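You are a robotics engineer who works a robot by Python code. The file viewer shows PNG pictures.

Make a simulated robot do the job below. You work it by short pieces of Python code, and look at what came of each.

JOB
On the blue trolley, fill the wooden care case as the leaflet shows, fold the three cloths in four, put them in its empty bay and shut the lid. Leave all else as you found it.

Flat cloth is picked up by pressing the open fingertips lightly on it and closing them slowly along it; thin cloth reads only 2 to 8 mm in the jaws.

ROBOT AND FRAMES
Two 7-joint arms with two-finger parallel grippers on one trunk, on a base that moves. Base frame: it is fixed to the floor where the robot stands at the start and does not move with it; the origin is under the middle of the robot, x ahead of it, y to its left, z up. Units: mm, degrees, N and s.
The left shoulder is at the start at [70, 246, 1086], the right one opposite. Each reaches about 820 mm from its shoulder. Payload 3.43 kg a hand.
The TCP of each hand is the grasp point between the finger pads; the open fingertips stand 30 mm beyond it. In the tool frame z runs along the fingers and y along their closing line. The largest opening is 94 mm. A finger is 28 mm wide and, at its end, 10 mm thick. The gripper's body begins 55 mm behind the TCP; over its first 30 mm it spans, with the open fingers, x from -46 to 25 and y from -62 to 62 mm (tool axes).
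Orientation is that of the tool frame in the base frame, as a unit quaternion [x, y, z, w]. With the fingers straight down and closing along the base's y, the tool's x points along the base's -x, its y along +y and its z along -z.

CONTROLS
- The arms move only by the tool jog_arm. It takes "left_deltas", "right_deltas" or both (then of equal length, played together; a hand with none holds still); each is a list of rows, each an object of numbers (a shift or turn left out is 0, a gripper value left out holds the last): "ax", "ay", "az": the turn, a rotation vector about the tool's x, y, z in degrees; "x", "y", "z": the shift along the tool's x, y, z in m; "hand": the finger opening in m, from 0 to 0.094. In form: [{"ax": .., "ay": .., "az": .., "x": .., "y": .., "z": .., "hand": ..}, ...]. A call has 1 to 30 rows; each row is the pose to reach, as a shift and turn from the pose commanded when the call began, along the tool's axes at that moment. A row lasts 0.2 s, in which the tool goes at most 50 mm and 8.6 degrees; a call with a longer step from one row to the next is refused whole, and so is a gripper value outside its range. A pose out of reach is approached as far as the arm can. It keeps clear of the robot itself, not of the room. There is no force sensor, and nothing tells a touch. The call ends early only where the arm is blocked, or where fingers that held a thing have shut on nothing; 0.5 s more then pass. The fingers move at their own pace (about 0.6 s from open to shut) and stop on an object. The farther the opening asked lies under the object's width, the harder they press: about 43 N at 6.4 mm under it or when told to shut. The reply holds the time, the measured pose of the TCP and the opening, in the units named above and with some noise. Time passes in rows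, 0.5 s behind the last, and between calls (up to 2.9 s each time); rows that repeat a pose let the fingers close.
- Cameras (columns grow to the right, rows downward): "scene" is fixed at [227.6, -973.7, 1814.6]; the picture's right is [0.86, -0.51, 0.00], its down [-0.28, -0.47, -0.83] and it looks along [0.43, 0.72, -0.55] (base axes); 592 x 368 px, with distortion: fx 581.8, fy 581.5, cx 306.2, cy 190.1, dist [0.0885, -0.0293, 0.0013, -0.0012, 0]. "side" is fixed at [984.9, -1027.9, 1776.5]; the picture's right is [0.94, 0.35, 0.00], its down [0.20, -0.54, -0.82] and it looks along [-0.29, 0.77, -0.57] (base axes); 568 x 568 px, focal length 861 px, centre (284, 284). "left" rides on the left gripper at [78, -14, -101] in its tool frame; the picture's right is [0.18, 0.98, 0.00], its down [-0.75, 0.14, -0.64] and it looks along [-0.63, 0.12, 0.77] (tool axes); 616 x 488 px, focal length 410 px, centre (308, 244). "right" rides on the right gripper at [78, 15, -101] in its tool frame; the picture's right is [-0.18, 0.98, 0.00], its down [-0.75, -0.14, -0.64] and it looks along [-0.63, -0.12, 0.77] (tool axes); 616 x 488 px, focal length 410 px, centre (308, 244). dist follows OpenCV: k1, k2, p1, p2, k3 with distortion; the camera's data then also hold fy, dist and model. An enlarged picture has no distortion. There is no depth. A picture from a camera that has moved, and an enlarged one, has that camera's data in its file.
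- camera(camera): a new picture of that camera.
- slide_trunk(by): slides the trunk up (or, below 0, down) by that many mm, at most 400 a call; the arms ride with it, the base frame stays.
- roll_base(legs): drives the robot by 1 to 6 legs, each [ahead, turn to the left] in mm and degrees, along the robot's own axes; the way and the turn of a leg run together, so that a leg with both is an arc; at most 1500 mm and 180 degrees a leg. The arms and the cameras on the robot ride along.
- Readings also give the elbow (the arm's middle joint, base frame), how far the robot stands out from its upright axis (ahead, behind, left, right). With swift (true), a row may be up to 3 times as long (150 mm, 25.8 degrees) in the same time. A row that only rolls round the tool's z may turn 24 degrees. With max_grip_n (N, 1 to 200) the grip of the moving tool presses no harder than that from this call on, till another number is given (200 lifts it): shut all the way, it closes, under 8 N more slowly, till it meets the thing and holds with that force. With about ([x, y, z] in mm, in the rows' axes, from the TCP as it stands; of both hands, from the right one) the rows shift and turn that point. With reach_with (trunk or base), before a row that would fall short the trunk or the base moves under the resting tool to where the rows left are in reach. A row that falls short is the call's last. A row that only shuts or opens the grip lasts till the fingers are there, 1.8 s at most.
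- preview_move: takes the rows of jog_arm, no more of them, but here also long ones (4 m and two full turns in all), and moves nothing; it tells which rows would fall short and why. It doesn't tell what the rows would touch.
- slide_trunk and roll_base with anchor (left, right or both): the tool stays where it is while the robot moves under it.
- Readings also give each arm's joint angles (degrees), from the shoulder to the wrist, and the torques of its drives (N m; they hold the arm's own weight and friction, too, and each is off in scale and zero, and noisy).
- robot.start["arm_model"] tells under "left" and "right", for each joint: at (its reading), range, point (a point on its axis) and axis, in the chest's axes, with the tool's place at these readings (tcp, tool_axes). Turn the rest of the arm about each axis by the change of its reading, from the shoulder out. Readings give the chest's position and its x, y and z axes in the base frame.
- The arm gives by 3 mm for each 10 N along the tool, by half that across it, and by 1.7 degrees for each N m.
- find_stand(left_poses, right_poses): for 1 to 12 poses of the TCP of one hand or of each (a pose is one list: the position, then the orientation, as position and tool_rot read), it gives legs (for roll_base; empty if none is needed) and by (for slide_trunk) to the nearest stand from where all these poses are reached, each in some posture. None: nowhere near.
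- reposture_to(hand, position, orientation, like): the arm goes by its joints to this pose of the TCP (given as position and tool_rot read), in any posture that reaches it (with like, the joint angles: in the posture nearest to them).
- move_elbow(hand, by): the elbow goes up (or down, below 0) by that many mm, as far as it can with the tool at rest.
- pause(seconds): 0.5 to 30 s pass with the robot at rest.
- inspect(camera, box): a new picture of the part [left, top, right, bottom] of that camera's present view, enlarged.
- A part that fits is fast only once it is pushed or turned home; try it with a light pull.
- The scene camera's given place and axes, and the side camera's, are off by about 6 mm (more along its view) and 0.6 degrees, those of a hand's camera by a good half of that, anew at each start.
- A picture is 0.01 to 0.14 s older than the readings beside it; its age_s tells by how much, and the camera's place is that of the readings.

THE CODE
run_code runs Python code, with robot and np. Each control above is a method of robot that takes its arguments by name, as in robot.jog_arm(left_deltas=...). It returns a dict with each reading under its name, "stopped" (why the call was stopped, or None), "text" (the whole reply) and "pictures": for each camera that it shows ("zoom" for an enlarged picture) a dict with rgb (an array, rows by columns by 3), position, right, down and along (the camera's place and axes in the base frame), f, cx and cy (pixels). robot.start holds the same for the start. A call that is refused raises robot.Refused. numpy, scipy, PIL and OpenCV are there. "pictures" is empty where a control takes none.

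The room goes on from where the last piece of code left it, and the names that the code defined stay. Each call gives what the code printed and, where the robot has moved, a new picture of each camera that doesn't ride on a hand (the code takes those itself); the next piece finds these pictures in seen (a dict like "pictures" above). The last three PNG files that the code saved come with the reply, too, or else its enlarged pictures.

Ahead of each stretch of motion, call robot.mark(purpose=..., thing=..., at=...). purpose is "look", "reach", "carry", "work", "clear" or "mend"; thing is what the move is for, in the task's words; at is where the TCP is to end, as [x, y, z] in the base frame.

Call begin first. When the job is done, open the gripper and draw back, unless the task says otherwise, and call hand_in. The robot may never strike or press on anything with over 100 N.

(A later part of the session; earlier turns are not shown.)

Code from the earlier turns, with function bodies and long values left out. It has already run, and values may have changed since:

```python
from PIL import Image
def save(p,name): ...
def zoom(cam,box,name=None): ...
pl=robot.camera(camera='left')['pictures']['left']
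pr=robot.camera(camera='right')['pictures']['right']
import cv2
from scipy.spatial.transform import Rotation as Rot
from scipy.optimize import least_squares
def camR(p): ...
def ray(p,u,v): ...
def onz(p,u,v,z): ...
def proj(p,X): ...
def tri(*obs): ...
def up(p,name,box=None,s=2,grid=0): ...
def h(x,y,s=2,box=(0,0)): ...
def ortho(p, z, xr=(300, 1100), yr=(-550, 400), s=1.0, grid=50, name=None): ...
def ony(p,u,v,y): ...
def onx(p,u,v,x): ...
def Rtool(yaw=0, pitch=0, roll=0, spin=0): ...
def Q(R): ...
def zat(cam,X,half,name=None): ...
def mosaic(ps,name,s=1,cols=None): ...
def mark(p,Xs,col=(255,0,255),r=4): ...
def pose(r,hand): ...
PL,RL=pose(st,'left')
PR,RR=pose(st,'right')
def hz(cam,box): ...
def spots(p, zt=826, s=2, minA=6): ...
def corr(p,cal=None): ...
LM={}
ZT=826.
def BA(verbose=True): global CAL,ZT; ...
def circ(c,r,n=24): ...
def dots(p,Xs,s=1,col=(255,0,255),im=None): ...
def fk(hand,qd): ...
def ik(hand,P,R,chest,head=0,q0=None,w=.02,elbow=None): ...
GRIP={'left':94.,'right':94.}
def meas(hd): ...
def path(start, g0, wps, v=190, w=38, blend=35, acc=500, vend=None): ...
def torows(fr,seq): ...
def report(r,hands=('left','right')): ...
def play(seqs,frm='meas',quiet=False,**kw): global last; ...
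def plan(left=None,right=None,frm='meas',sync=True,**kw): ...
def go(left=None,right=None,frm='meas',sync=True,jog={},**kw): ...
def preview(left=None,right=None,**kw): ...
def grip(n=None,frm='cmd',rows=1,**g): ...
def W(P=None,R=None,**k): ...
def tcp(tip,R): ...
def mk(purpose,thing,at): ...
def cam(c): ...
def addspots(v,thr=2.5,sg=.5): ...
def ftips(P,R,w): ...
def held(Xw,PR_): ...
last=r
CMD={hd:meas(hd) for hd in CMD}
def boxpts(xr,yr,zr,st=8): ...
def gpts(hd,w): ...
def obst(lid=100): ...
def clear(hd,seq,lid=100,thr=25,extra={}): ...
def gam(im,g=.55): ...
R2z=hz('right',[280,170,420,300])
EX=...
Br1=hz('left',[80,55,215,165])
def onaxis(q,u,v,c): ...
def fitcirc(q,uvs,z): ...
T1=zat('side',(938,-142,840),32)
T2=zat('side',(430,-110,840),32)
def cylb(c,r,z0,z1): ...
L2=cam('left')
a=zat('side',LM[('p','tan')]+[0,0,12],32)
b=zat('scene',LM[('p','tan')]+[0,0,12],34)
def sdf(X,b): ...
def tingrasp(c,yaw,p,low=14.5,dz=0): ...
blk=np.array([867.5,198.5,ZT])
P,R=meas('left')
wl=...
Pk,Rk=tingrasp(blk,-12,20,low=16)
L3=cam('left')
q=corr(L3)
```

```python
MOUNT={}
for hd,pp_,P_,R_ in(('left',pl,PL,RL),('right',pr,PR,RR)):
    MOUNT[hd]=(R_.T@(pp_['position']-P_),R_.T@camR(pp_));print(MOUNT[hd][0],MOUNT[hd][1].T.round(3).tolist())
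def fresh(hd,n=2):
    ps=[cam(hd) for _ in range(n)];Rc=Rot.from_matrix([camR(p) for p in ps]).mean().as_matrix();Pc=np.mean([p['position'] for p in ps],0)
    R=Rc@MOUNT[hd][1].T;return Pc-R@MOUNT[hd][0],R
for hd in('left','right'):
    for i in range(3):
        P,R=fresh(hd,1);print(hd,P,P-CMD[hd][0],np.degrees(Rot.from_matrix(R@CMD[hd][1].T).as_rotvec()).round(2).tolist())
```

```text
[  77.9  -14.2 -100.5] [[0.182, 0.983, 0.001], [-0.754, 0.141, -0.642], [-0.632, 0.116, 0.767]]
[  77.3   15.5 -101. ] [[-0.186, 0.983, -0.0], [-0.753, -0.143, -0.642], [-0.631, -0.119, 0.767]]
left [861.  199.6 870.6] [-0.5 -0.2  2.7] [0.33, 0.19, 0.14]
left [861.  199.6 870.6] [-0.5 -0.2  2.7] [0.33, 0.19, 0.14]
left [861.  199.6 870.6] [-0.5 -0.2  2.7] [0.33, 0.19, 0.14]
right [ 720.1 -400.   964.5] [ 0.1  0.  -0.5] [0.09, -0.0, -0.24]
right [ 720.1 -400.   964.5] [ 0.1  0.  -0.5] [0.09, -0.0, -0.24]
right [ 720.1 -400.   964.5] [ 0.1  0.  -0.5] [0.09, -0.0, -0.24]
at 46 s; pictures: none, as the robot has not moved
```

```python
def blendpose(A,B,a):
    return (A[0]+a*(B[0]-A[0]), Rot.from_rotvec(a*Rot.from_matrix(B[1]@A[1].T).as_rotvec()).as_matrix()@A[1])
TC={hd:blendpose(meas(hd),(meas(hd)[0],CMD[hd][1]),.3) for hd in CMD}
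def play(seqs,frm='cmd',quiet=False,free=True,**kw):
    global last
    N=max(len(s) for s in seqs.values())
    seqs={hd:list(s)+[s[-1]]*(N-len(s)) for hd,s in seqs.items()}
    fr={hd:(meas(hd) if frm=='meas' else TC[hd]) for hd in seqs}
    for i in range(0,N,30):
        r=robot.jog_arm(**{hd+'_deltas':torows(fr[hd],s[i:i+30]) for hd,s in seqs.items()},**kw);last=r
        for hd,s in seqs.items():
            e=s[min(i+29,N-1)];P0,R0=fr[hd];Pt,Rt_=TC[hd]
            TC[hd]=(Pt+Rt_@R0.T@(e[0]-P0),Rot.from_matrix(Rt_@R0.T@e[1]).as_matrix())
            CMD[hd]=fr[hd]=(e[0],e[1]);GRIP[hd]=e[2]
        if r['stopped']:
            print('STOPPED',r['text'])
            for hd in seqs: TC[hd]=meas(hd)
            break
    if free and not r['stopped']:
        for hd in seqs:
            m=meas(hd);d=np.linalg.norm(m[0]-TC[hd][0]);TC[hd]=(TC[hd][0]+(.6 if d<6 else 0)*(m[0]-TC[hd][0]),blendpose(TC[hd],m,.25 if d<6 else 0)[1])
    if not quiet: report(r,list(seqs))
    return r
def plan(left=None,right=None,frm='cmd',sync=True,**kw):
    pp={hd:path(meas(hd) if frm=='meas' else TC[hd],GRIP[hd],w_,**kw) for hd,w_ in(('left',left),('right',right)) if w_}
    N=max(a[0] for a in pp.values())
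    return {hd:a[1](N if sync else a[0]) for hd,a in pp.items()}
def go(left=None,right=None,frm='cmd',sync=True,free=True,jog={},**kw):
    return play(plan(left,right,frm,sync,**kw),frm,free=free,**jog)
def grip(n=None,rows=1,**g):
    kw={} if n is None else {'max_grip_n':n}
    return play({hd:[(*TC[hd],val)]*rows for hd,val in g.items()},'cmd',free=False,**kw)
def nudge(hd,d,pre=None,v=35,free=False):
    P,R=meas(hd);w_=([W(P+np.array(pre),R,v=25,b=0)] if pre is not None else [])+[W(P+np.array(d),R,v=v)]
    r=go(**{hd:w_},frm='meas',free=free);print('moved',meas(hd)[0]-P);return r
def moved(r):
    global last
    last=r
    for hd in TC: TC[hd]=CMD[hd]=meas(hd)
    report(r)
P,R=meas('left')
play({'left':[(Pk,R,54.)]},'meas')
r=grip(n=15,left=0)
HBk=held(blk,meas('left'));HBk[1]=0
Rk2=Rtool(-73,20);Ph=LM[('p','black')]+[0,0,4]-Rk2@HBk
w2=[W(Pk+[-35,5,45],Rk,v=130,b=25),W([715,165,950],Rtool(-30,20),b=50),W(Ph+[-8,8,50],Rk2,b=30),W(Ph,v=90)]
sq=plan(left=w2)['left'];clear('left',[(a,b,45) for a,b,c in sq],extra=EX)
o={**obst(),**EX};print([round(min(sdf(circ(P+R@HBk,22),b).min() for b in o.values())) for P,R,g in sq])
```

```text
left at [861.9 200.  867.6] err [ 0.4  0.2 -0.2] rot err [0. 0. 0.] w 54.3 elbow [533.0, 350.0, 1198.0] q [123.8, 38.4, 35.0, 91.2, -58.2, -49.5, 39.9]
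t 46.5 chest [250.1, -61.3, 1086.4] stopped None
left at [861.8 200.4 867.7] err [0.1 0.5 0. ] rot err [-0.  -0.1 -0.1] w 43.5 elbow [532.0, 354.0, 1195.0] q [123.3, 39.3, 36.1, 91.4, -59.2, -50.2, 40.5]
t 47.9 chest [250.2, -61.3, 1085.8] stopped None
left 17 rows; near: {('fing', 'table'): (22.5, 0), ('fing', 'greencap'): (7.9, 16), ('fing', 'div'): (11.0, 16), ('fing', 'green'): (8.1, 16), ('fing', 'foam'): (19.2, 16)}
[7, 25, 43, 37, 36, 45, 43, 38, 37, 52, 59, 38, 35, 26, 11, 6, 3]
at 48 s; pictures: scene, side
```

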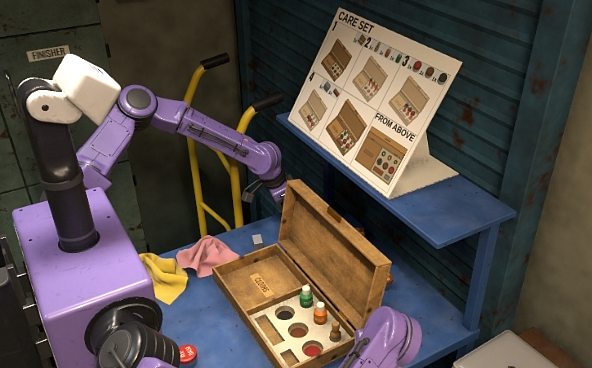

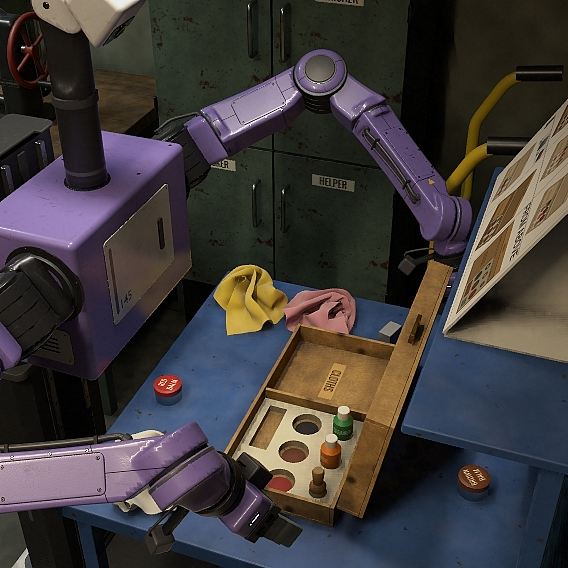

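```python
mk('carry','black balm tin',Ph-[0,0,15])
w2=[W(Pk+[-35,5,45],Rk,v=130,b=25),W([700,170,950],Rtool(-30,20),b=50),W(Ph+[-10,6,55],Rk2,b=30),W(Ph,v=80)]
go(left=w2)
def hover(hd,HB,rad,target,hrad,hts=(0,38),half=40):
    P,R=meas(hd);B=P+R@HB;print('bottom',B,'target',target,'diff',target-B)
    Xs=np.concatenate([circ(B+[0,0,a],rad,32) for a in hts]);Hh=circ(target,hrad,32)
    a=zat('side',target+[0,0,12],half);b=zat('scene',target+[0,0,12],half*.8)
    c0=cam(hd);u,v=proj(corr(c0),target)[0];u=min(max(u,125),490);v=min(max(v+20,100),388)
    c=hz(hd,[int(u-125),int(v-100),int(u+125),int(v+100)])
    for p in (a,b,c): q=corr(p);print(p['cam'],'px/mm',round(q['f']/((target-q['position'])@q['along']),2),'right',q['right'].round(2).tolist(),end='; ')
    ims=[dots(corr(p),Hh,col=(0,255,255),im=dots(corr(p),Xs,im=gam(p['rgb'],.75))) for p in(a,b,c)]
    mosaic(ims[:2],'z1.png');mosaic(ims[2:],'z2.png',1.5);return a,b,c
hv=hover('left',HBk,22,LM[('p','black')],23,hts=(0,))
```

```text
left at [ 671.8 -111.6  888.7] err [-1.4  0.1 -0.5] rot err [ 0.  -0.4  0. ] w 43.5 elbow [574.0, 239.0, 1221.0] q [121.3, 15.9, 57.7, 110.7, -58.2, -47.5, 22.1]
t 52.0 chest [250.1, -61.5, 1086.5] stopped None
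bottom [ 673.9 -117.4  839.9] target [ 675.  -117.5  836.3] diff [ 1.1 -0.2 -3.6]
side px/mm 4.59 right [0.94, 0.35, -0.0]; scene px/mm 4.02 right [0.86, -0.51, -0.0]; left px/mm 6.24 right [0.89, 0.45, -0.06];
at 52 s; pictures: scene, side, z1.png, z2.png
```

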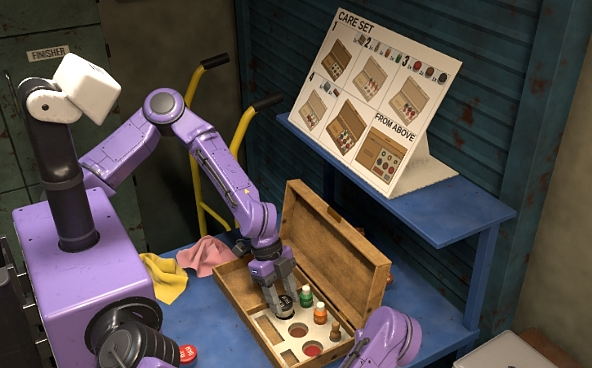

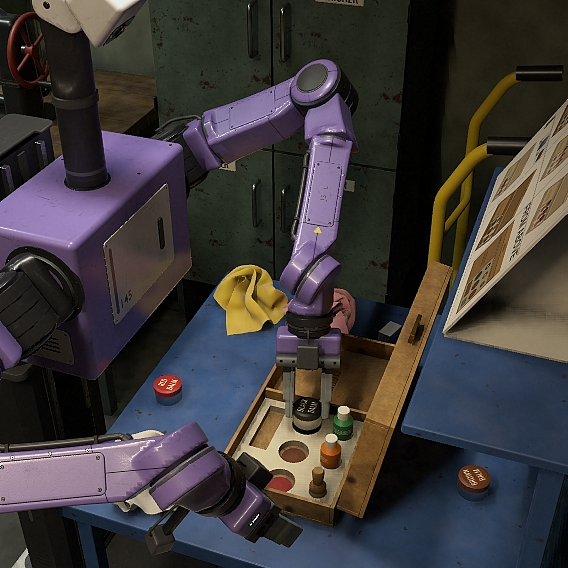

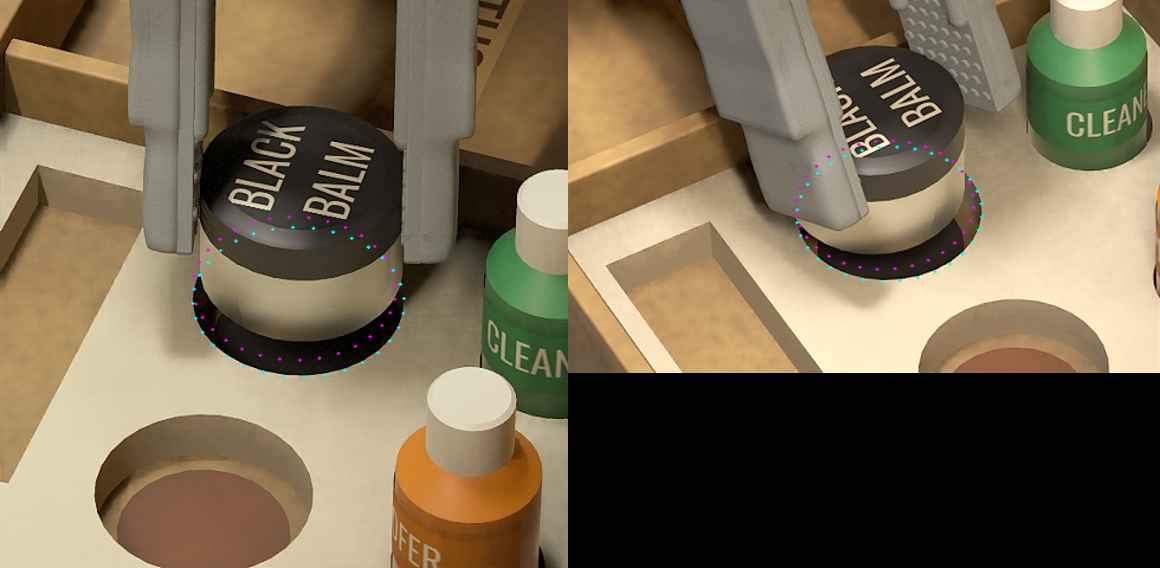

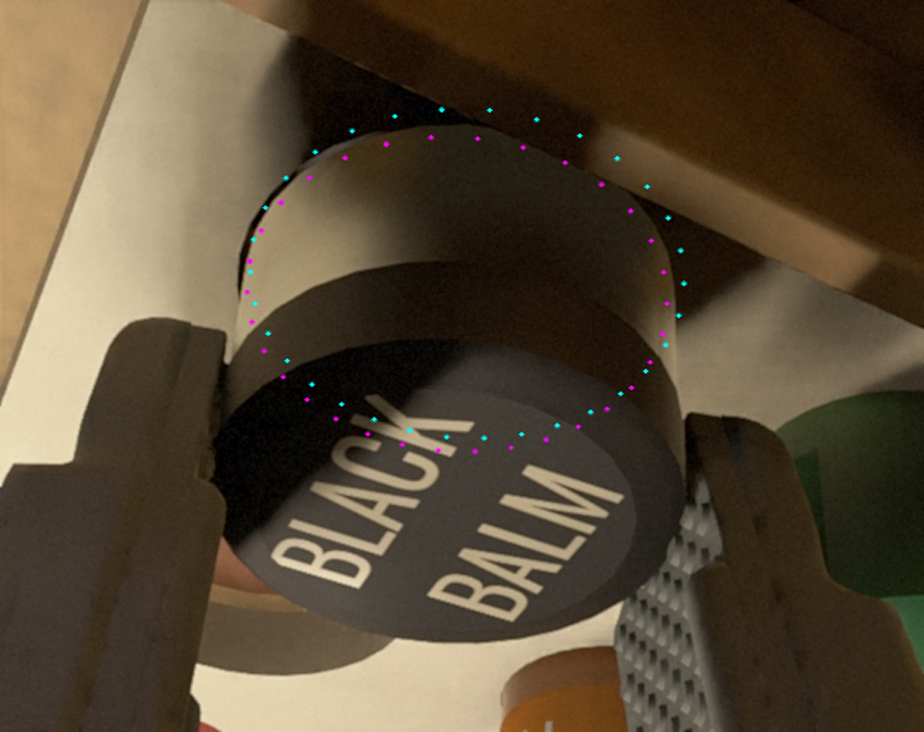

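```python
tb=LM[('p','black')]
A1=zat('side',tb+[0,0,16],24);A2=zat('scene',tb+[0,0,16],25)
mosaic([gam(A1['rgb'],.6)],'z1.png',2);mosaic([gam(A2['rgb'],.6)],'z2.png',2)
```

```text
at 52 s; pictures: z1.png, z2.png
```

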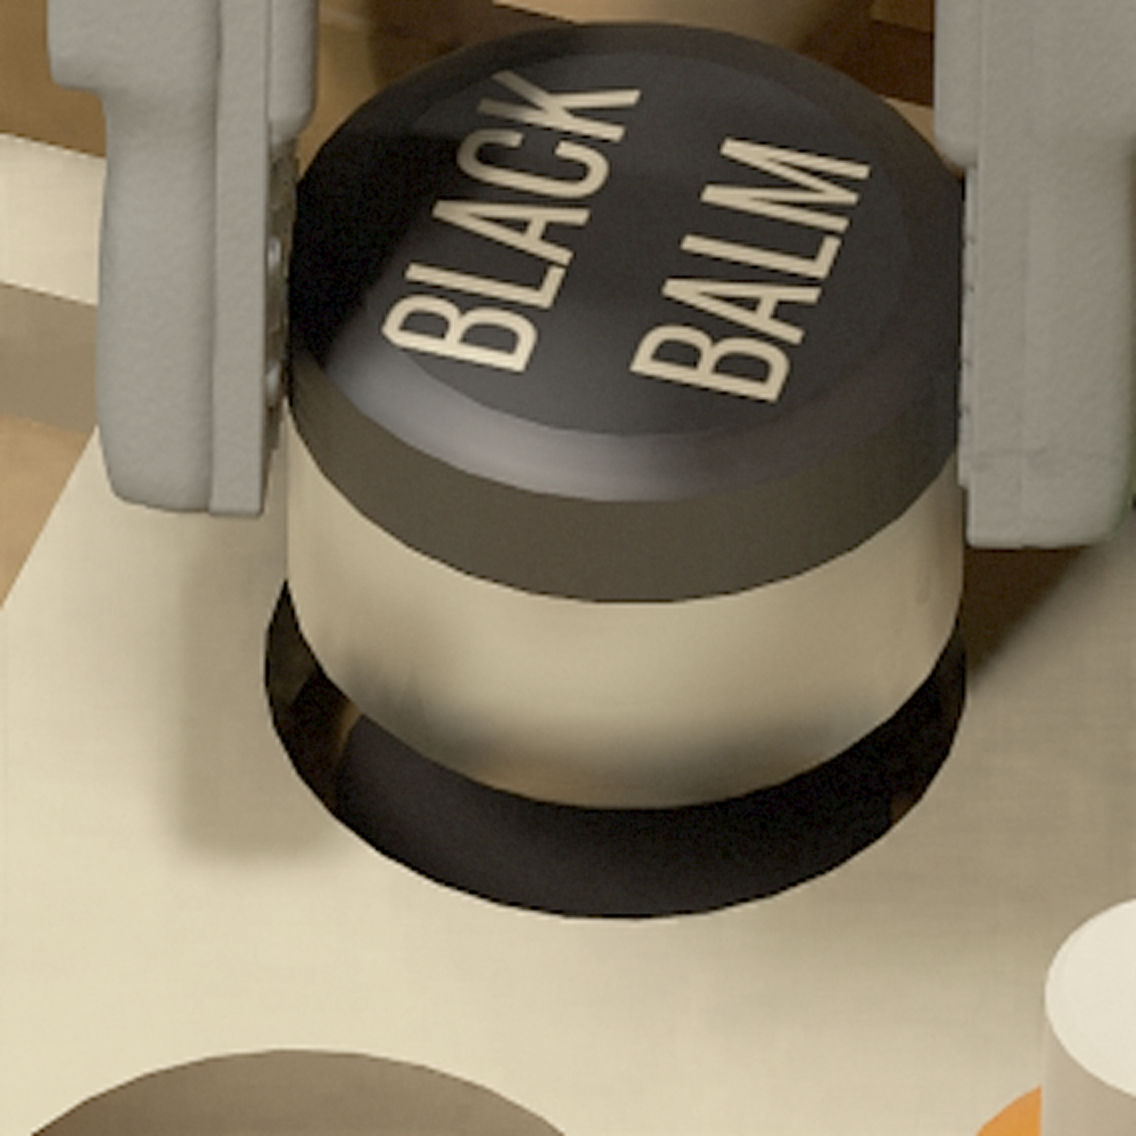

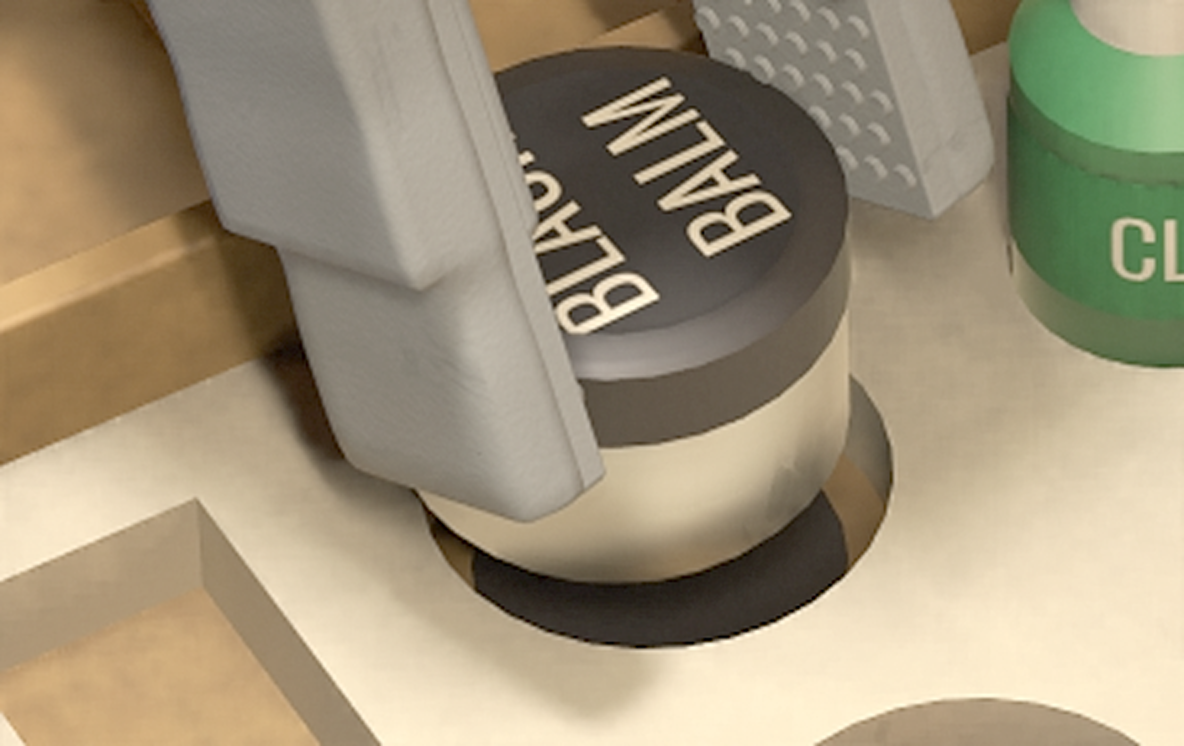

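```python
def fittin(edges,B0):
    # edges: (picture, ring index, [uv]); rings: 0 bottom, 1 lid's lower edge, 2 lid's upper edge, 3 hole
    def res(x):
        n=np.array([x[3],x[4],1.]);n/=np.linalg.norm(n);out=[]
        rings=[(0.4,x[5]),(x[6],x[8]),(x[7],x[8])]
        for q,i,uvs in edges:
            hh,rr=rings[i];c=x[:3]+n*hh
            for uv in uvs:
                o,d=ray(q,*uv);X=o+d*((c-o)@n)/(d@n);out.append(np.linalg.norm(X-c)-rr)
        return np.r_[out,(x[5]-21.7)*.5,(x[6]-18.5)*.2,(x[7]-26.7)*.2,(x[8]-22.3)*.5]
    s=least_squares(res,np.r_[B0,0,0,21.7,18.5,26.7,22.3]);print('bottom',s.x[:3],'lean deg x,y',np.degrees(s.x[3:5]),'dims',s.x[5:],'rms',np.sqrt((s.fun**2).mean()).round(2));return s.x
a1,a2=corr(A1),corr(A2);H=lambda L,s=2:[h(u,v,s) for u,v in L]
ed=[(a1,0,H([(300,630),(380,730),(500,792),(630,810),(780,780),(900,705),(950,630)])),(a1,1,H([(310,460),(400,548),(530,596),(640,603),(770,580),(880,530),(945,460)])),
(a1,2,H([(330,390),(430,462),(600,500),(760,480),(880,420),(340,130),(470,48),(630,20),(790,55),(900,125)])),
(a2,0,H([(440,520),(520,568),(620,584),(730,560),(810,500)])),(a2,1,H([(620,447),(720,425),(800,378),(840,320)])),(a2,2,H([(600,380),(720,352),(810,290),(848,200),(810,115),(720,62),(620,46),(520,63)]))]
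x=fittin(ed,tb+[0,0,5])
print(fitcirc(a1,H([(265,680),(300,780),(420,872),(620,918),(820,870),(930,775),(966,680)]),836.3),fitcirc(a2,H([(435,540),(520,622),(650,648),(790,615),(880,530),(890,450)]),836.3))
```

```text
bottom [ 673.9 -113.   840.3] lean deg x,y [-0.9  0.1] dims [21.8 19.  28.1 22.3] rms 0.19
(array([ 674.6, -117. ,  836.3]), np.float64(22.92026566925399), np.float64(0.16439785324288536)) (array([ 675. , -117.6,  836.3]), np.float64(22.87847286951818), np.float64(0.17198142911968617))
at 52 s; pictures: none, as the robot has not moved
```

```python
nudge('left',[0.9,-4.3,-14.8],pre=[0.9,-4.3,-1.0])
a=zat('side',tb+[0,0,12],32);b=zat('scene',tb+[0,0,12],34);mosaic([gam(a['rgb'],.7),b],'z1.png')
# brush, from three views
qa,qb,qc,qd=corr(Br1),corr(L3),corr(L2),corr(R2z)
print('foot1',tri((qa,846-616,40),(qb,*h(100,395))),'foot2',tri((qa,1034-616,95),(qb,*h(205,422))))
print('top near',tri((qa,820-616,257),(qb,*h(62,497))),tri((qa,985-616,289),(qb,*h(160,516))))
print('far',tri((qa,966-616,470),(qc,*h(140,308))),tri((qa,843-616,455),(qc,*h(45,297))),tri((qa,843-616,455),(qd,237,423)))
```

```text
left at [ 673.3 -116.2  873.9] err [ 0.6 -0.3 -0. ] rot err [-0. -0. -0.] w 43.5 elbow [578.0, 230.0, 1215.0] q [119.9, 14.1, 56.6, 109.5, -60.0, -45.6, 22.4]
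t 53.2 chest [250.3, -61.5, 1086.5] stopped None
moved [  1.5  -4.6 -14.8]
foot1 (array([917.5,  60.1, 820.1]), [0.3, 0.3]) foot2 (array([928.3,  82.7, 820.4]), [0.6, 0.6])
top near (array([915. ,  64.7, 852.2]), [0.8, 0.8]) (array([926.3,  81.9, 850.3]), [0.7, 0.7])
far (array([1005.8,   37.1,  850.6]), [0.1, 0.1]) (array([1002.3,   14.8,  850.9]), [0.1, 0.1]) (array([994.8,  20.5, 855.6]), [2.1, 2.1])
at 53 s; pictures: scene, side, z1.png
```

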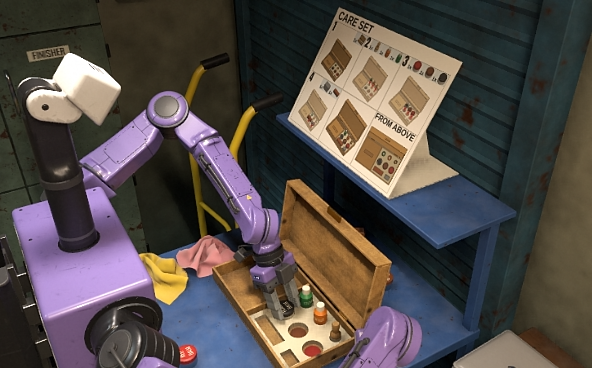

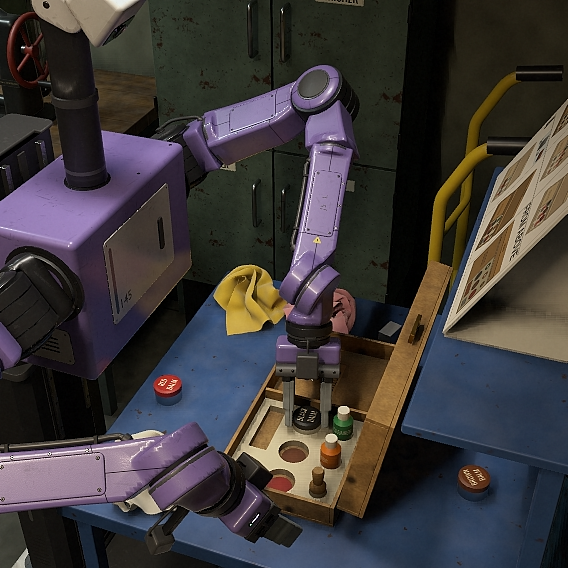

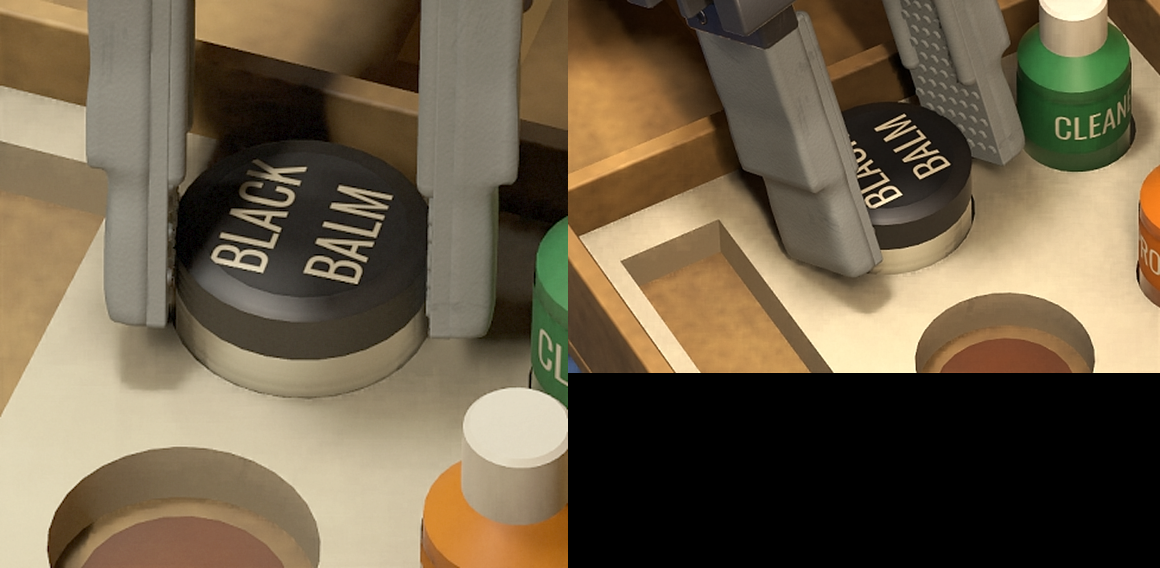

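```python
bc=np.array([961,50,ZT]);bd=np.array([np.cos(np.radians(-28)),np.sin(np.radians(-28)),0])
EX['blackt']=(LM[('p','black')],22.5,825,856)
ch=np.array(last['chest position']);qL=last['left_joint angles']
for yaw in(-28,-38,-45,-52):
    for p in (35,45,52):
        R=Rtool(yaw,p);tip=bc-4*bd+[0,0,849-ZT];P=tcp(tip,R)
        q_,e,pp=ik('left',P,R,ch,0,qL);fa=np.linspace(pp[3],pp[5],20);o=obst()
        print(yaw,p,'e',round(e),'forearm',{k:round(sdf(fa,o[k]).min()-40) for k in('lid','truck','truckh','shelf')},end=' ');clear('left',[(P,R,55)],thr=35)
```

```text
-28 35 e 0 forearm {'lid': -20, 'truck': 89, 'truckh': 85, 'shelf': 41} left 1 rows; near: {('fing', 'table'): (21.7, 0), ('body', 'lid'): (-7.2, 0), ('cam', 'lid'): (-1.1, 0), ('wrist', 'shelf'): (28.2, 0), ('wrist', 'lid'): (-18.0, 0)}
-28 45 e 0 forearm {'lid': -7, 'truck': 75, 'truckh': 80, 'shelf': 73} left 1 rows; near: {('fing', 'table'): (19.8, 0), ('body', 'lid'): (-12.9, 0), ('cam', 'back'): (28.4, 0), ('cam', 'cl'): (28.7, 0), ('cam', 'lid'): (0.6, 0), ('wrist', 'lid'): (-18.1, 0)}
-28 52 e 0 forearm {'lid': 1, 'truck': 56, 'truckh': 71, 'shelf': 99} left 1 rows; near: {('fing', 'table'): (18.7, 0), ('body', 'lid'): (-12.4, 0), ('cam', 'table'): (23.9, 0), ('cam', 'back'): (22.6, 0), ('cam', 'cl'): (22.9, 0), ('cam', 'lid'): (1.2, 0), ('wrist', 'lid'): (-13.1, 0)}
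-38 35 e 0 forearm {'lid': 2, 'truck': 68, 'truckh': 67, 'shelf': 38} left 1 rows; near: {('fing', 'table'): (21.7, 0), ('body', 'lid'): (3.0, 0), ('cam', 'lid'): (21.4, 0), ('wrist', 'shelf'): (27.0, 0), ('wrist', 'lid'): (-0.7, 0)}
-38 45 e 0 forearm {'lid': 16, 'truck': 51, 'truckh': 59, 'shelf': 68} left 1 rows; near: {('fing', 'table'): (19.8, 0), ('body', 'lid'): (3.6, 0), ('cam', 'lid'): (24.6, 0), ('wrist', 'lid'): (1.4, 0)}
-38 52 e 0 forearm {'lid': 27, 'truck': 45, 'truckh': 56, 'shelf': 91} left 1 rows; near: {('fing', 'table'): (18.7, 0), ('body', 'lid'): (3.1, 0), ('cam', 'table'): (23.9, 0), ('cam', 'lid'): (26.5, 0), ('wrist', 'lid'): (11.9, 0)}
-45 35 e 0 forearm {'lid': 17, 'truck': 56, 'truckh': 57, 'shelf': 36} left 1 rows; near: {('fing', 'table'): (21.7, 0), ('body', 'lid'): (16.6, 0), ('wrist', 'shelf'): (27.0, 0), ('wrist', 'lid'): (7.8, 0)}
-45 45 e 0 forearm {'lid': 31, 'truck': 36, 'truckh': 45, 'shelf': 65} left 1 rows; near: {('fing', 'table'): (19.8, 0), ('body', 'lid'): (16.6, 0), ('wrist', 'lid'): (17.1, 0)}
-45 52 e 0 forearm {'lid': 42, 'truck': 29, 'truckh': 40, 'shelf': 88} left 1 rows; near: {('fing', 'table'): (18.7, 0), ('body', 'lid'): (17.5, 0), ('cam', 'table'): (23.9, 0), ('wrist', 'lid'): (28.5, 0)}
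-52 35 e 0 forearm {'lid': 31, 'truck': 48, 'truckh': 50, 'shelf': 35} left 1 rows; near: {('fing', 'table'): (21.7, 0), ('body', 'lid'): (29.4, 0), ('wrist', 'shelf'): (27.0, 0), ('wrist', 'lid'): (19.1, 0)}
-52 45 e 0 forearm {'lid': 47, 'truck': 26, 'truckh': 34, 'shelf': 63} left 1 rows; near: {('fing', 'table'): (19.8, 0), ('body', 'lid'): (28.9, 0), ('wrist', 'lid'): (32.8, 0)}
-52 52 e 0 forearm {'lid': 58, 'truck': 18, 'truckh': 29, 'shelf': 85} left 1 rows; near: {('fing', 'table'): (18.7, 0), ('body', 'lid'): (31.9, 0), ('cam', 'table'): (23.9, 0)}
at 53 s; pictures: none, as the robot has not moved
```

```python
Rb=Rtool(-47,45);tipb=bc+[0,0,849-ZT];Pb=tcp(tipb,Rb)
P,R=meas('left');GRIP['left']=51
wl=[W(P-35*R[:,2]+[-4,0,22],R,v=110,b=25),W([700,165,975],Rtool(-50,30),b=55),W(tcp([860,185,905],Rb),Rtool(-42,42),g=58,b=45),W(Pb-38*Rb[:,2]+[0,0,-3],Rb,g=60)]
sq=plan(left=wl+[W(Pb)])['left'];clear('left',sq,extra=EX,thr=30);preview(left=wl+[W(Pb)]);GRIP['left']=0
```

```text
left 20 rows; near: {('fing', 'div'): (10.5, 0), ('fing', 'foam'): (13.3, 0), ('fing', 'green'): (7.0, 0), ('fing', 'greencap'): (6.3, 0), ('fing', 'blackt'): (1.2, 0), ('body', 'truck'): (0.9, 13), ('body', 'truckh'): (3.1, 13), ('wrist', 'truck'): (-2.6, 14), ('wrist', 'truckh'): (-9.1, 14), ('cam', 'truck'): (20.5, 14), ('fing', 'lid'): (28.9, 16), ('body', 'lid'): (20.2, 18), ('fing', 'table'): (19.8, 19), ('wrist', 'lid'): (21.1, 19)}
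20 rows: every row is in reach
at 53 s; pictures: scene, side
```

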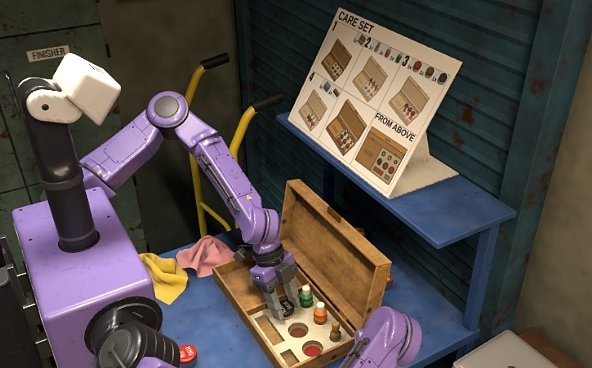

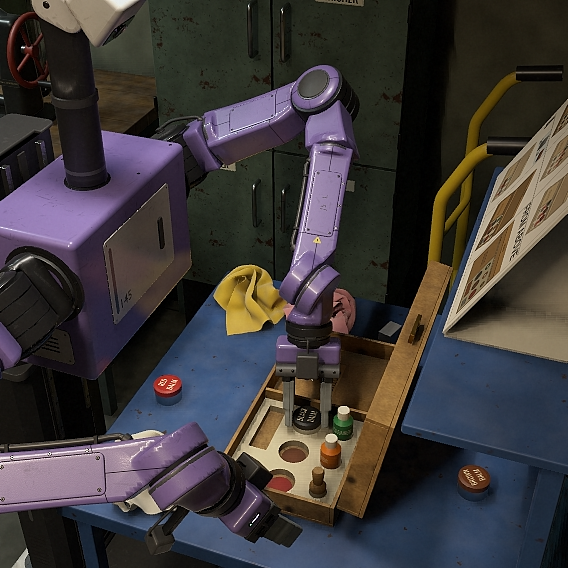

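```python
GRIP['left']=51
R1_=Rtool(-12,42);R2_=Rtool(-35,45)
wl=[W(P-35*R[:,2]+[-4,0,22],R,v=110,b=25),W([700,160,970],Rtool(-22,32),b=50),W(tcp([860,165,900],R1_),R1_,g=58,b=45),W(Pb-38*Rb[:,2]+[6,3,-3],Rtool(-41,45),g=60)]
sq=plan(left=wl+[W(Pb,Rb)])['left'];clear('left',sq,extra=EX,thr=35);preview(left=wl+[W(Pb,Rb)]);GRIP['left']=0
```

```text
left 20 rows; near: {('fing', 'table'): (19.8, 19), ('fing', 'div'): (10.5, 0), ('fing', 'foam'): (13.3, 0), ('fing', 'green'): (7.0, 0), ('fing', 'greencap'): (6.3, 0), ('fing', 'blackt'): (1.2, 0), ('fing', 'lid'): (14.6, 15), ('body', 'lid'): (12.2, 16), ('wrist', 'lid'): (21.1, 19)}
20 rows: every row is in reach
at 53 s; pictures: scene, side
```

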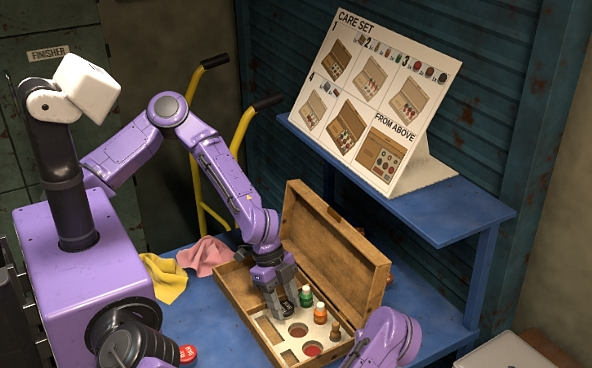

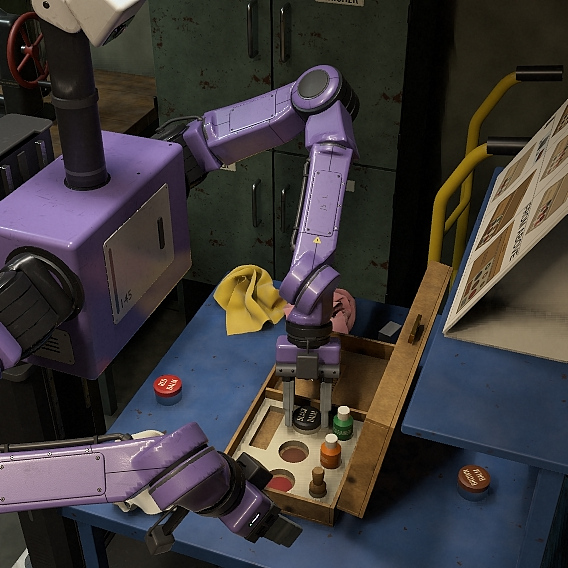

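```python
GRIP['left']=51
R1_=Rtool(-14,43)
wl=[W(P-35*R[:,2]+[-4,0,22],R,v=110,b=25),W([700,165,970],Rtool(-20,32),b=50),W(tcp([895,165,895],R1_),R1_,g=58,b=40),W(Pb-36*Rb[:,2]+[10,8,-3],Rtool(-42,45),g=60,v=140)]
sq=plan(left=wl+[W(Pb,Rb)])['left'];clear('left',sq,extra=EX,thr=35);GRIP['left']=0
mk('clear','black balm tin',wl[0]['P'])
grip(left=51)
mk('reach','brush',Pb)
go(left=wl)
L4=cam('left');q=corr(L4)
bn=np.array([-bd[1],bd[0],0])
def rect(c,d,n,a,b,z): return np.array([[*(c+d*s*a+n*t*b)[:2],z] for s in np.linspace(-1,1,13) for t in(-1,1)]+[[*(c+d*s*a+n*t*b)[:2],z] for s in (-1,1) for t in np.linspace(-1,1,5)])
Image.fromarray(dots(q,np.r_[rect(bc,bd,bn,45,13,851),rect(bc,bd,bn,43,12.5,ZT)],im=gam(cv2.resize(L4['rgb'],None,fx=2,fy=2,interpolation=cv2.INTER_CUBIC)),s=2)).save('z1.png')
```

```text
left 21 rows; near: {('fing', 'table'): (19.8, 20), ('fing', 'div'): (10.5, 0), ('fing', 'foam'): (13.3, 0), ('fing', 'green'): (7.0, 0), ('fing', 'greencap'): (6.3, 0), ('fing', 'blackt'): (1.2, 0), ('fing', 'lid'): (28.6, 12), ('body', 'lid'): (21.8, 19), ('wrist', 'shelf'): (34.0, 18), ('wrist', 'lid'): (21.1, 20)}
left at [ 672.6 -115.8  873.7] err [-0.6  0.2 -0.4] rot err [ 0.1 -0.2 -0. ] w 51.5 elbow [578.0, 230.0, 1216.0] q [120.0, 14.1, 56.5, 109.6, -60.1, -45.5, 22.5]
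t 53.7 chest [250.2, -61.4, 1086.5] stopped None
left at [939.4  91.9 893.1] err [ 0.2 -0.2  0.4] rot err [-0.   0.2 -0. ] w 60.5 elbow [562.0, 344.0, 1123.0] q [102.3, 38.6, 61.6, 78.2, -57.1, -32.3, -5.7]
t 58.3 chest [250.0, -61.3, 1085.6] stopped None
at 58 s; pictures: scene, side, z1.png
```

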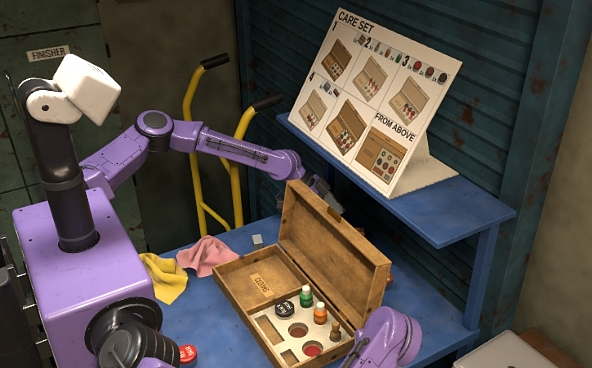

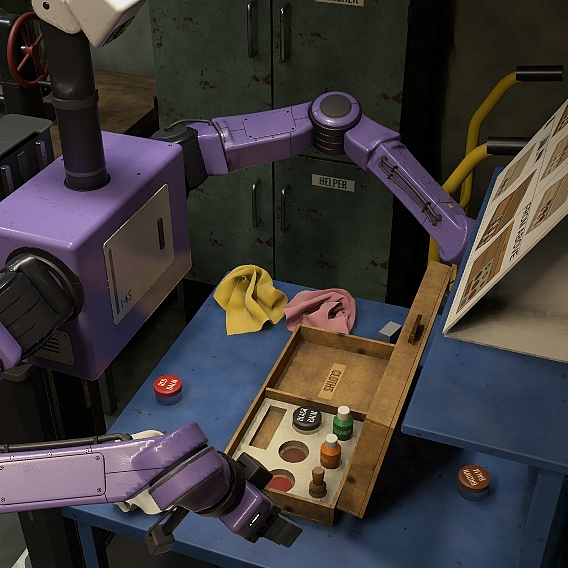

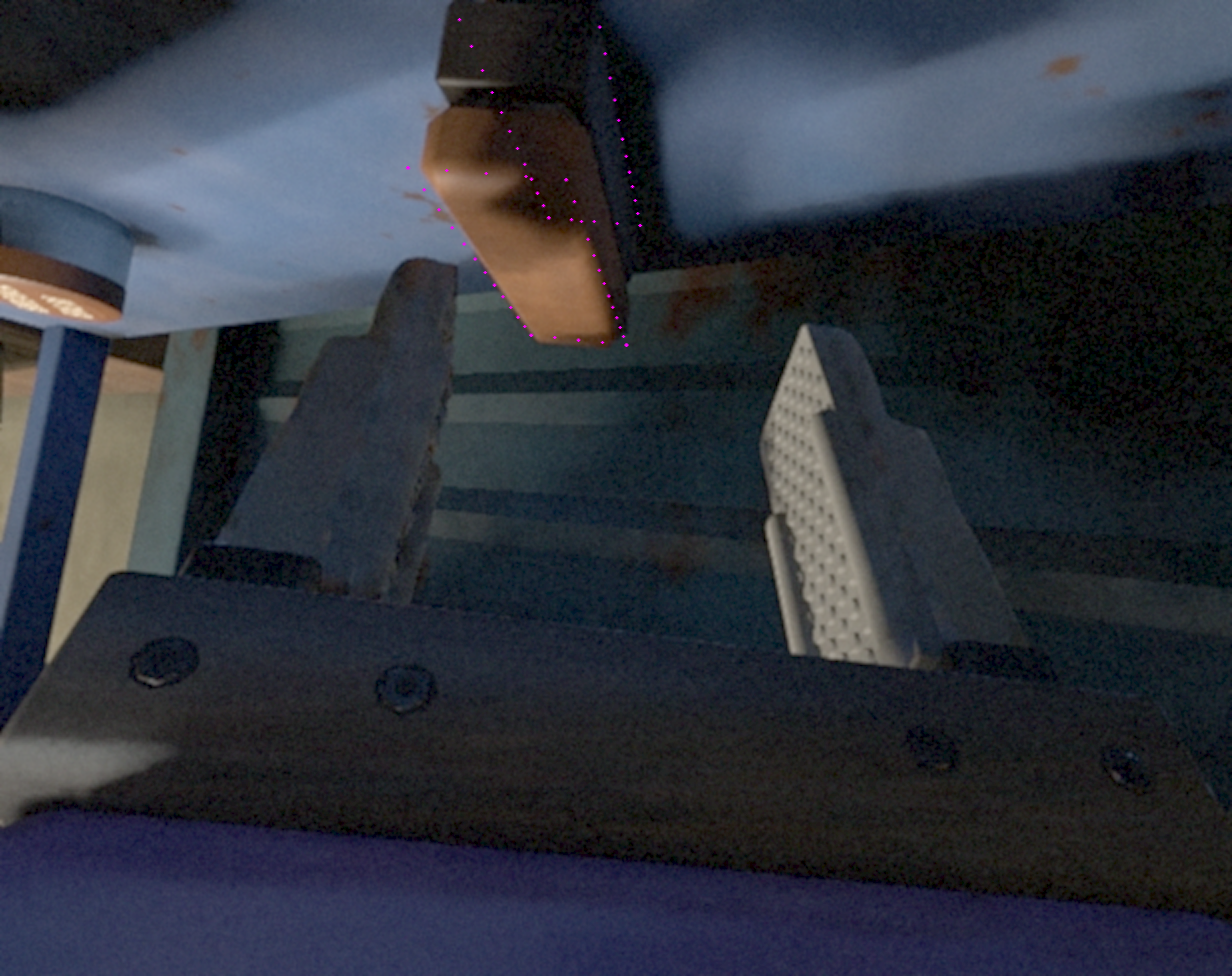

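```python
Pb=tcp(bc+3*bd+[0,0,847.5-ZT],Rb)
go(left=[W(Pb,Rb,g=52,v=80)])
r=grip(n=15,left=0)
L5=cam('left');q=corr(L5)
Pbg,Rbg=meas('left');fb=np.array([np.cos(np.radians(-47)),np.sin(np.radians(-47)),0]);nb=np.array([-fb[1],fb[0],0])
Image.fromarray(dots(q,np.r_[rect(bc,fb,nb,45,13,851),rect(bc,fb,nb,43,12.5,ZT)],im=gam(cv2.resize(L5['rgb'],None,fx=2,fy=2,interpolation=cv2.INTER_CUBIC)),s=2)).save('z1.png')
```

```text
left at [949.   64.4 868.5] err [-0.2  0.3 -0.2] rot err [-0.1 -0.  -0.2] w 51.7 elbow [578.0, 322.0, 1097.0] q [95.2, 33.8, 67.0, 70.9, -52.0, -34.1, -16.1]
t 59.6 chest [249.8, -61.4, 1085.5] stopped None
left at [949.4  63.9 868.8] err [ 0.3 -0.4  0.2] rot err [-0.   0.1 -0.1] w 33.5 elbow [578.0, 322.0, 1098.0] q [95.3, 33.7, 66.9, 70.8, -51.9, -34.2, -16.0]
t 61.2 chest [250.3, -61.3, 1085.5] stopped None
at 61 s; pictures: scene, side, z1.png
```

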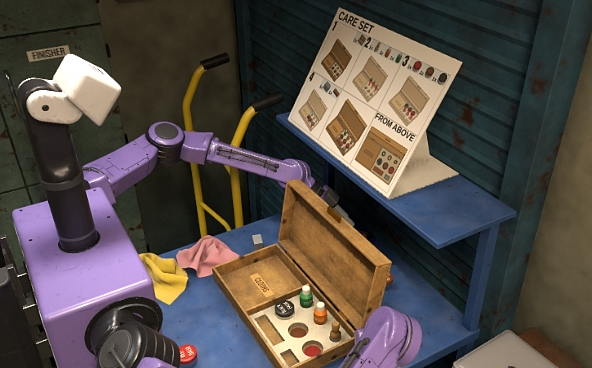

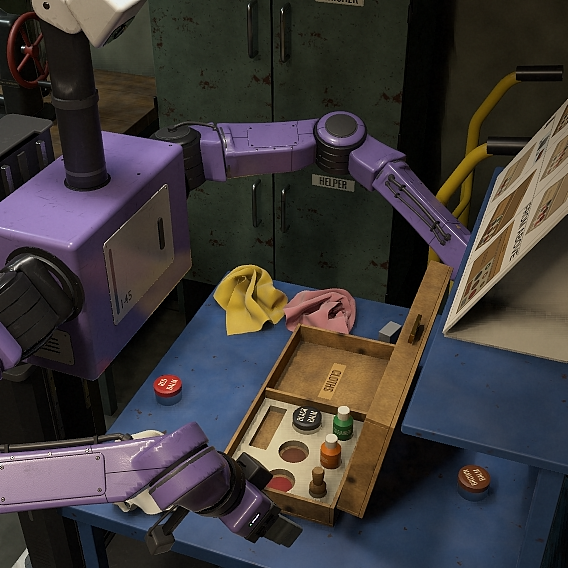

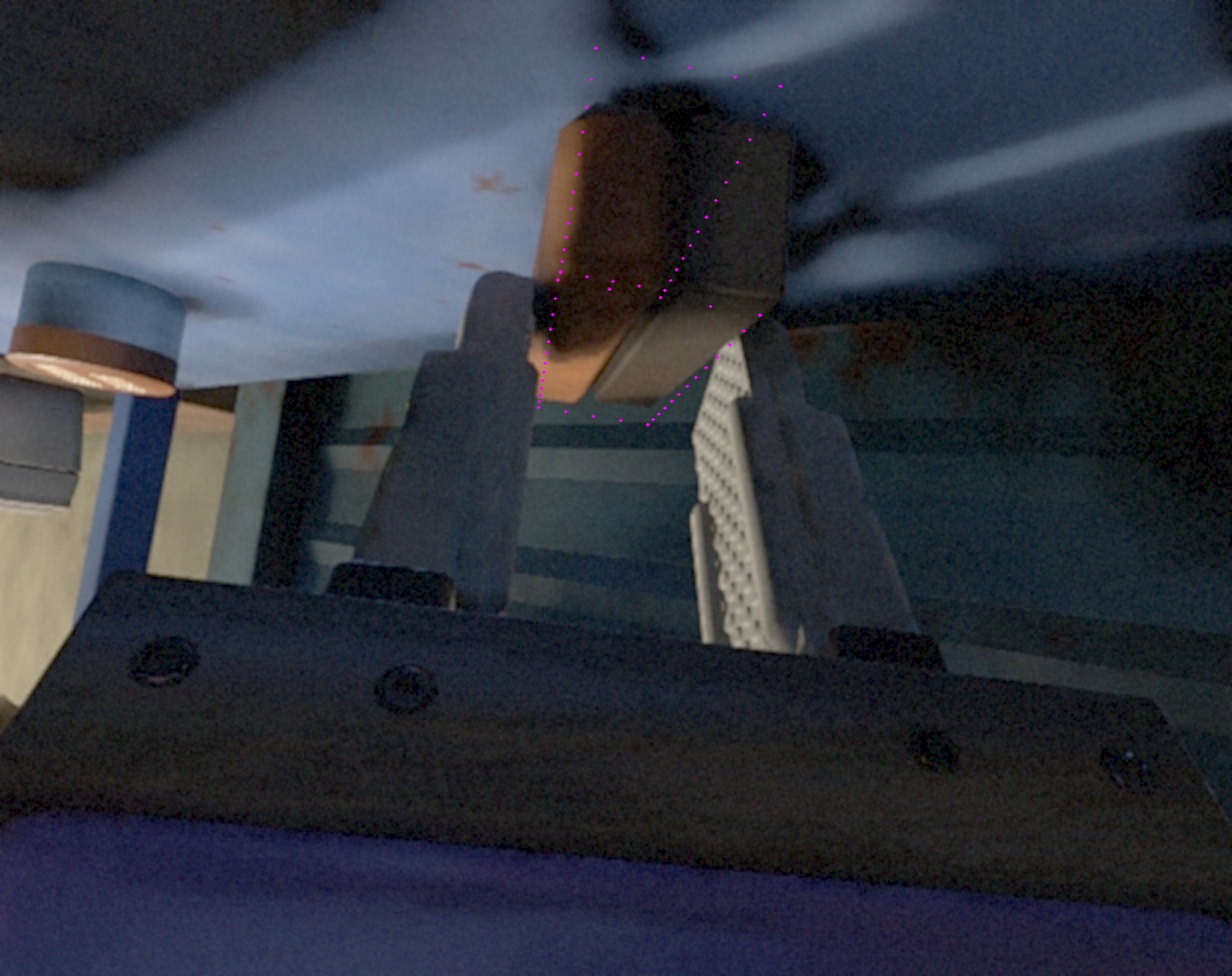

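```python
Pb2=Pb-8*fb+[0,0,-8]
mk('mend','brush',Pb2)
grip(left=44)
go(left=[W(Pb2,Rb,v=50)])
r=grip(n=20,left=0)
L6=cam('left');Image.fromarray(gam(cv2.resize(L6['rgb'],None,fx=2,fy=2,interpolation=cv2.INTER_CUBIC))).save('z1.png')
wl=[W(Pb2+[-8,14,24],Rb,v=100,b=20),W(tcp([900,160,895],R1_),Rtool(-20,43),b=40,v=150),W([700,190,975],Rtool(-10,45))]
sq=plan(left=wl)['left'];clear('left',[(a,b,34) for a,b,c in sq],extra=EX,thr=35)
q=corr(L5);print('cash box top',[onx(q,*h(70,505),x) for x in (900,1000,1060)], 'bottom',[onx(q,*h(82,395),x) for x in (1000,1060)])
```

```text
left at [949.6  63.7 868.9] err [ 0.5 -0.6  0.3] rot err [-0.   0.1 -0.1] w 44.5 elbow [578.0, 321.0, 1098.0] q [95.3, 33.7, 66.9, 70.7, -51.8, -34.2, -16.1]
t 61.8 chest [250.2, -61.3, 1085.6] stopped None
left at [943.9  69.7 861. ] err [ 0.2 -0.3  0.3] rot err [-0.1  0.1 -0.1] w 44.5 elbow [575.0, 328.0, 1096.0] q [95.1, 35.1, 66.2, 72.4, -52.5, -32.9, -16.5]
t 62.6 chest [250.2, -61.2, 1085.6] stopped None
left at [944.2  69.6 860.8] err [ 0.4 -0.2 -0.1] rot err [-0.1  0.1 -0.1] w 33.0 elbow [575.0, 327.0, 1096.0] q [95.0, 35.0, 66.3, 72.3, -52.4, -33.0, -16.6]
t 63.9 chest [250.1, -61.3, 1085.6] stopped None
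left 12 rows; near: {('fing', 'table'): (18.1, 0), ('body', 'lid'): (22.4, 2), ('wrist', 'lid'): (27.9, 0)}
cash box top [array([900. , -16.5, 887.4]), array([1000. , -361.6,  892.1]), array([1060. , -568.7,  894.9])] bottom [array([1000., -378.,  831.]), array([1060. , -591.8,  808.9])]
at 64 s; pictures: scene, side, z1.png
```

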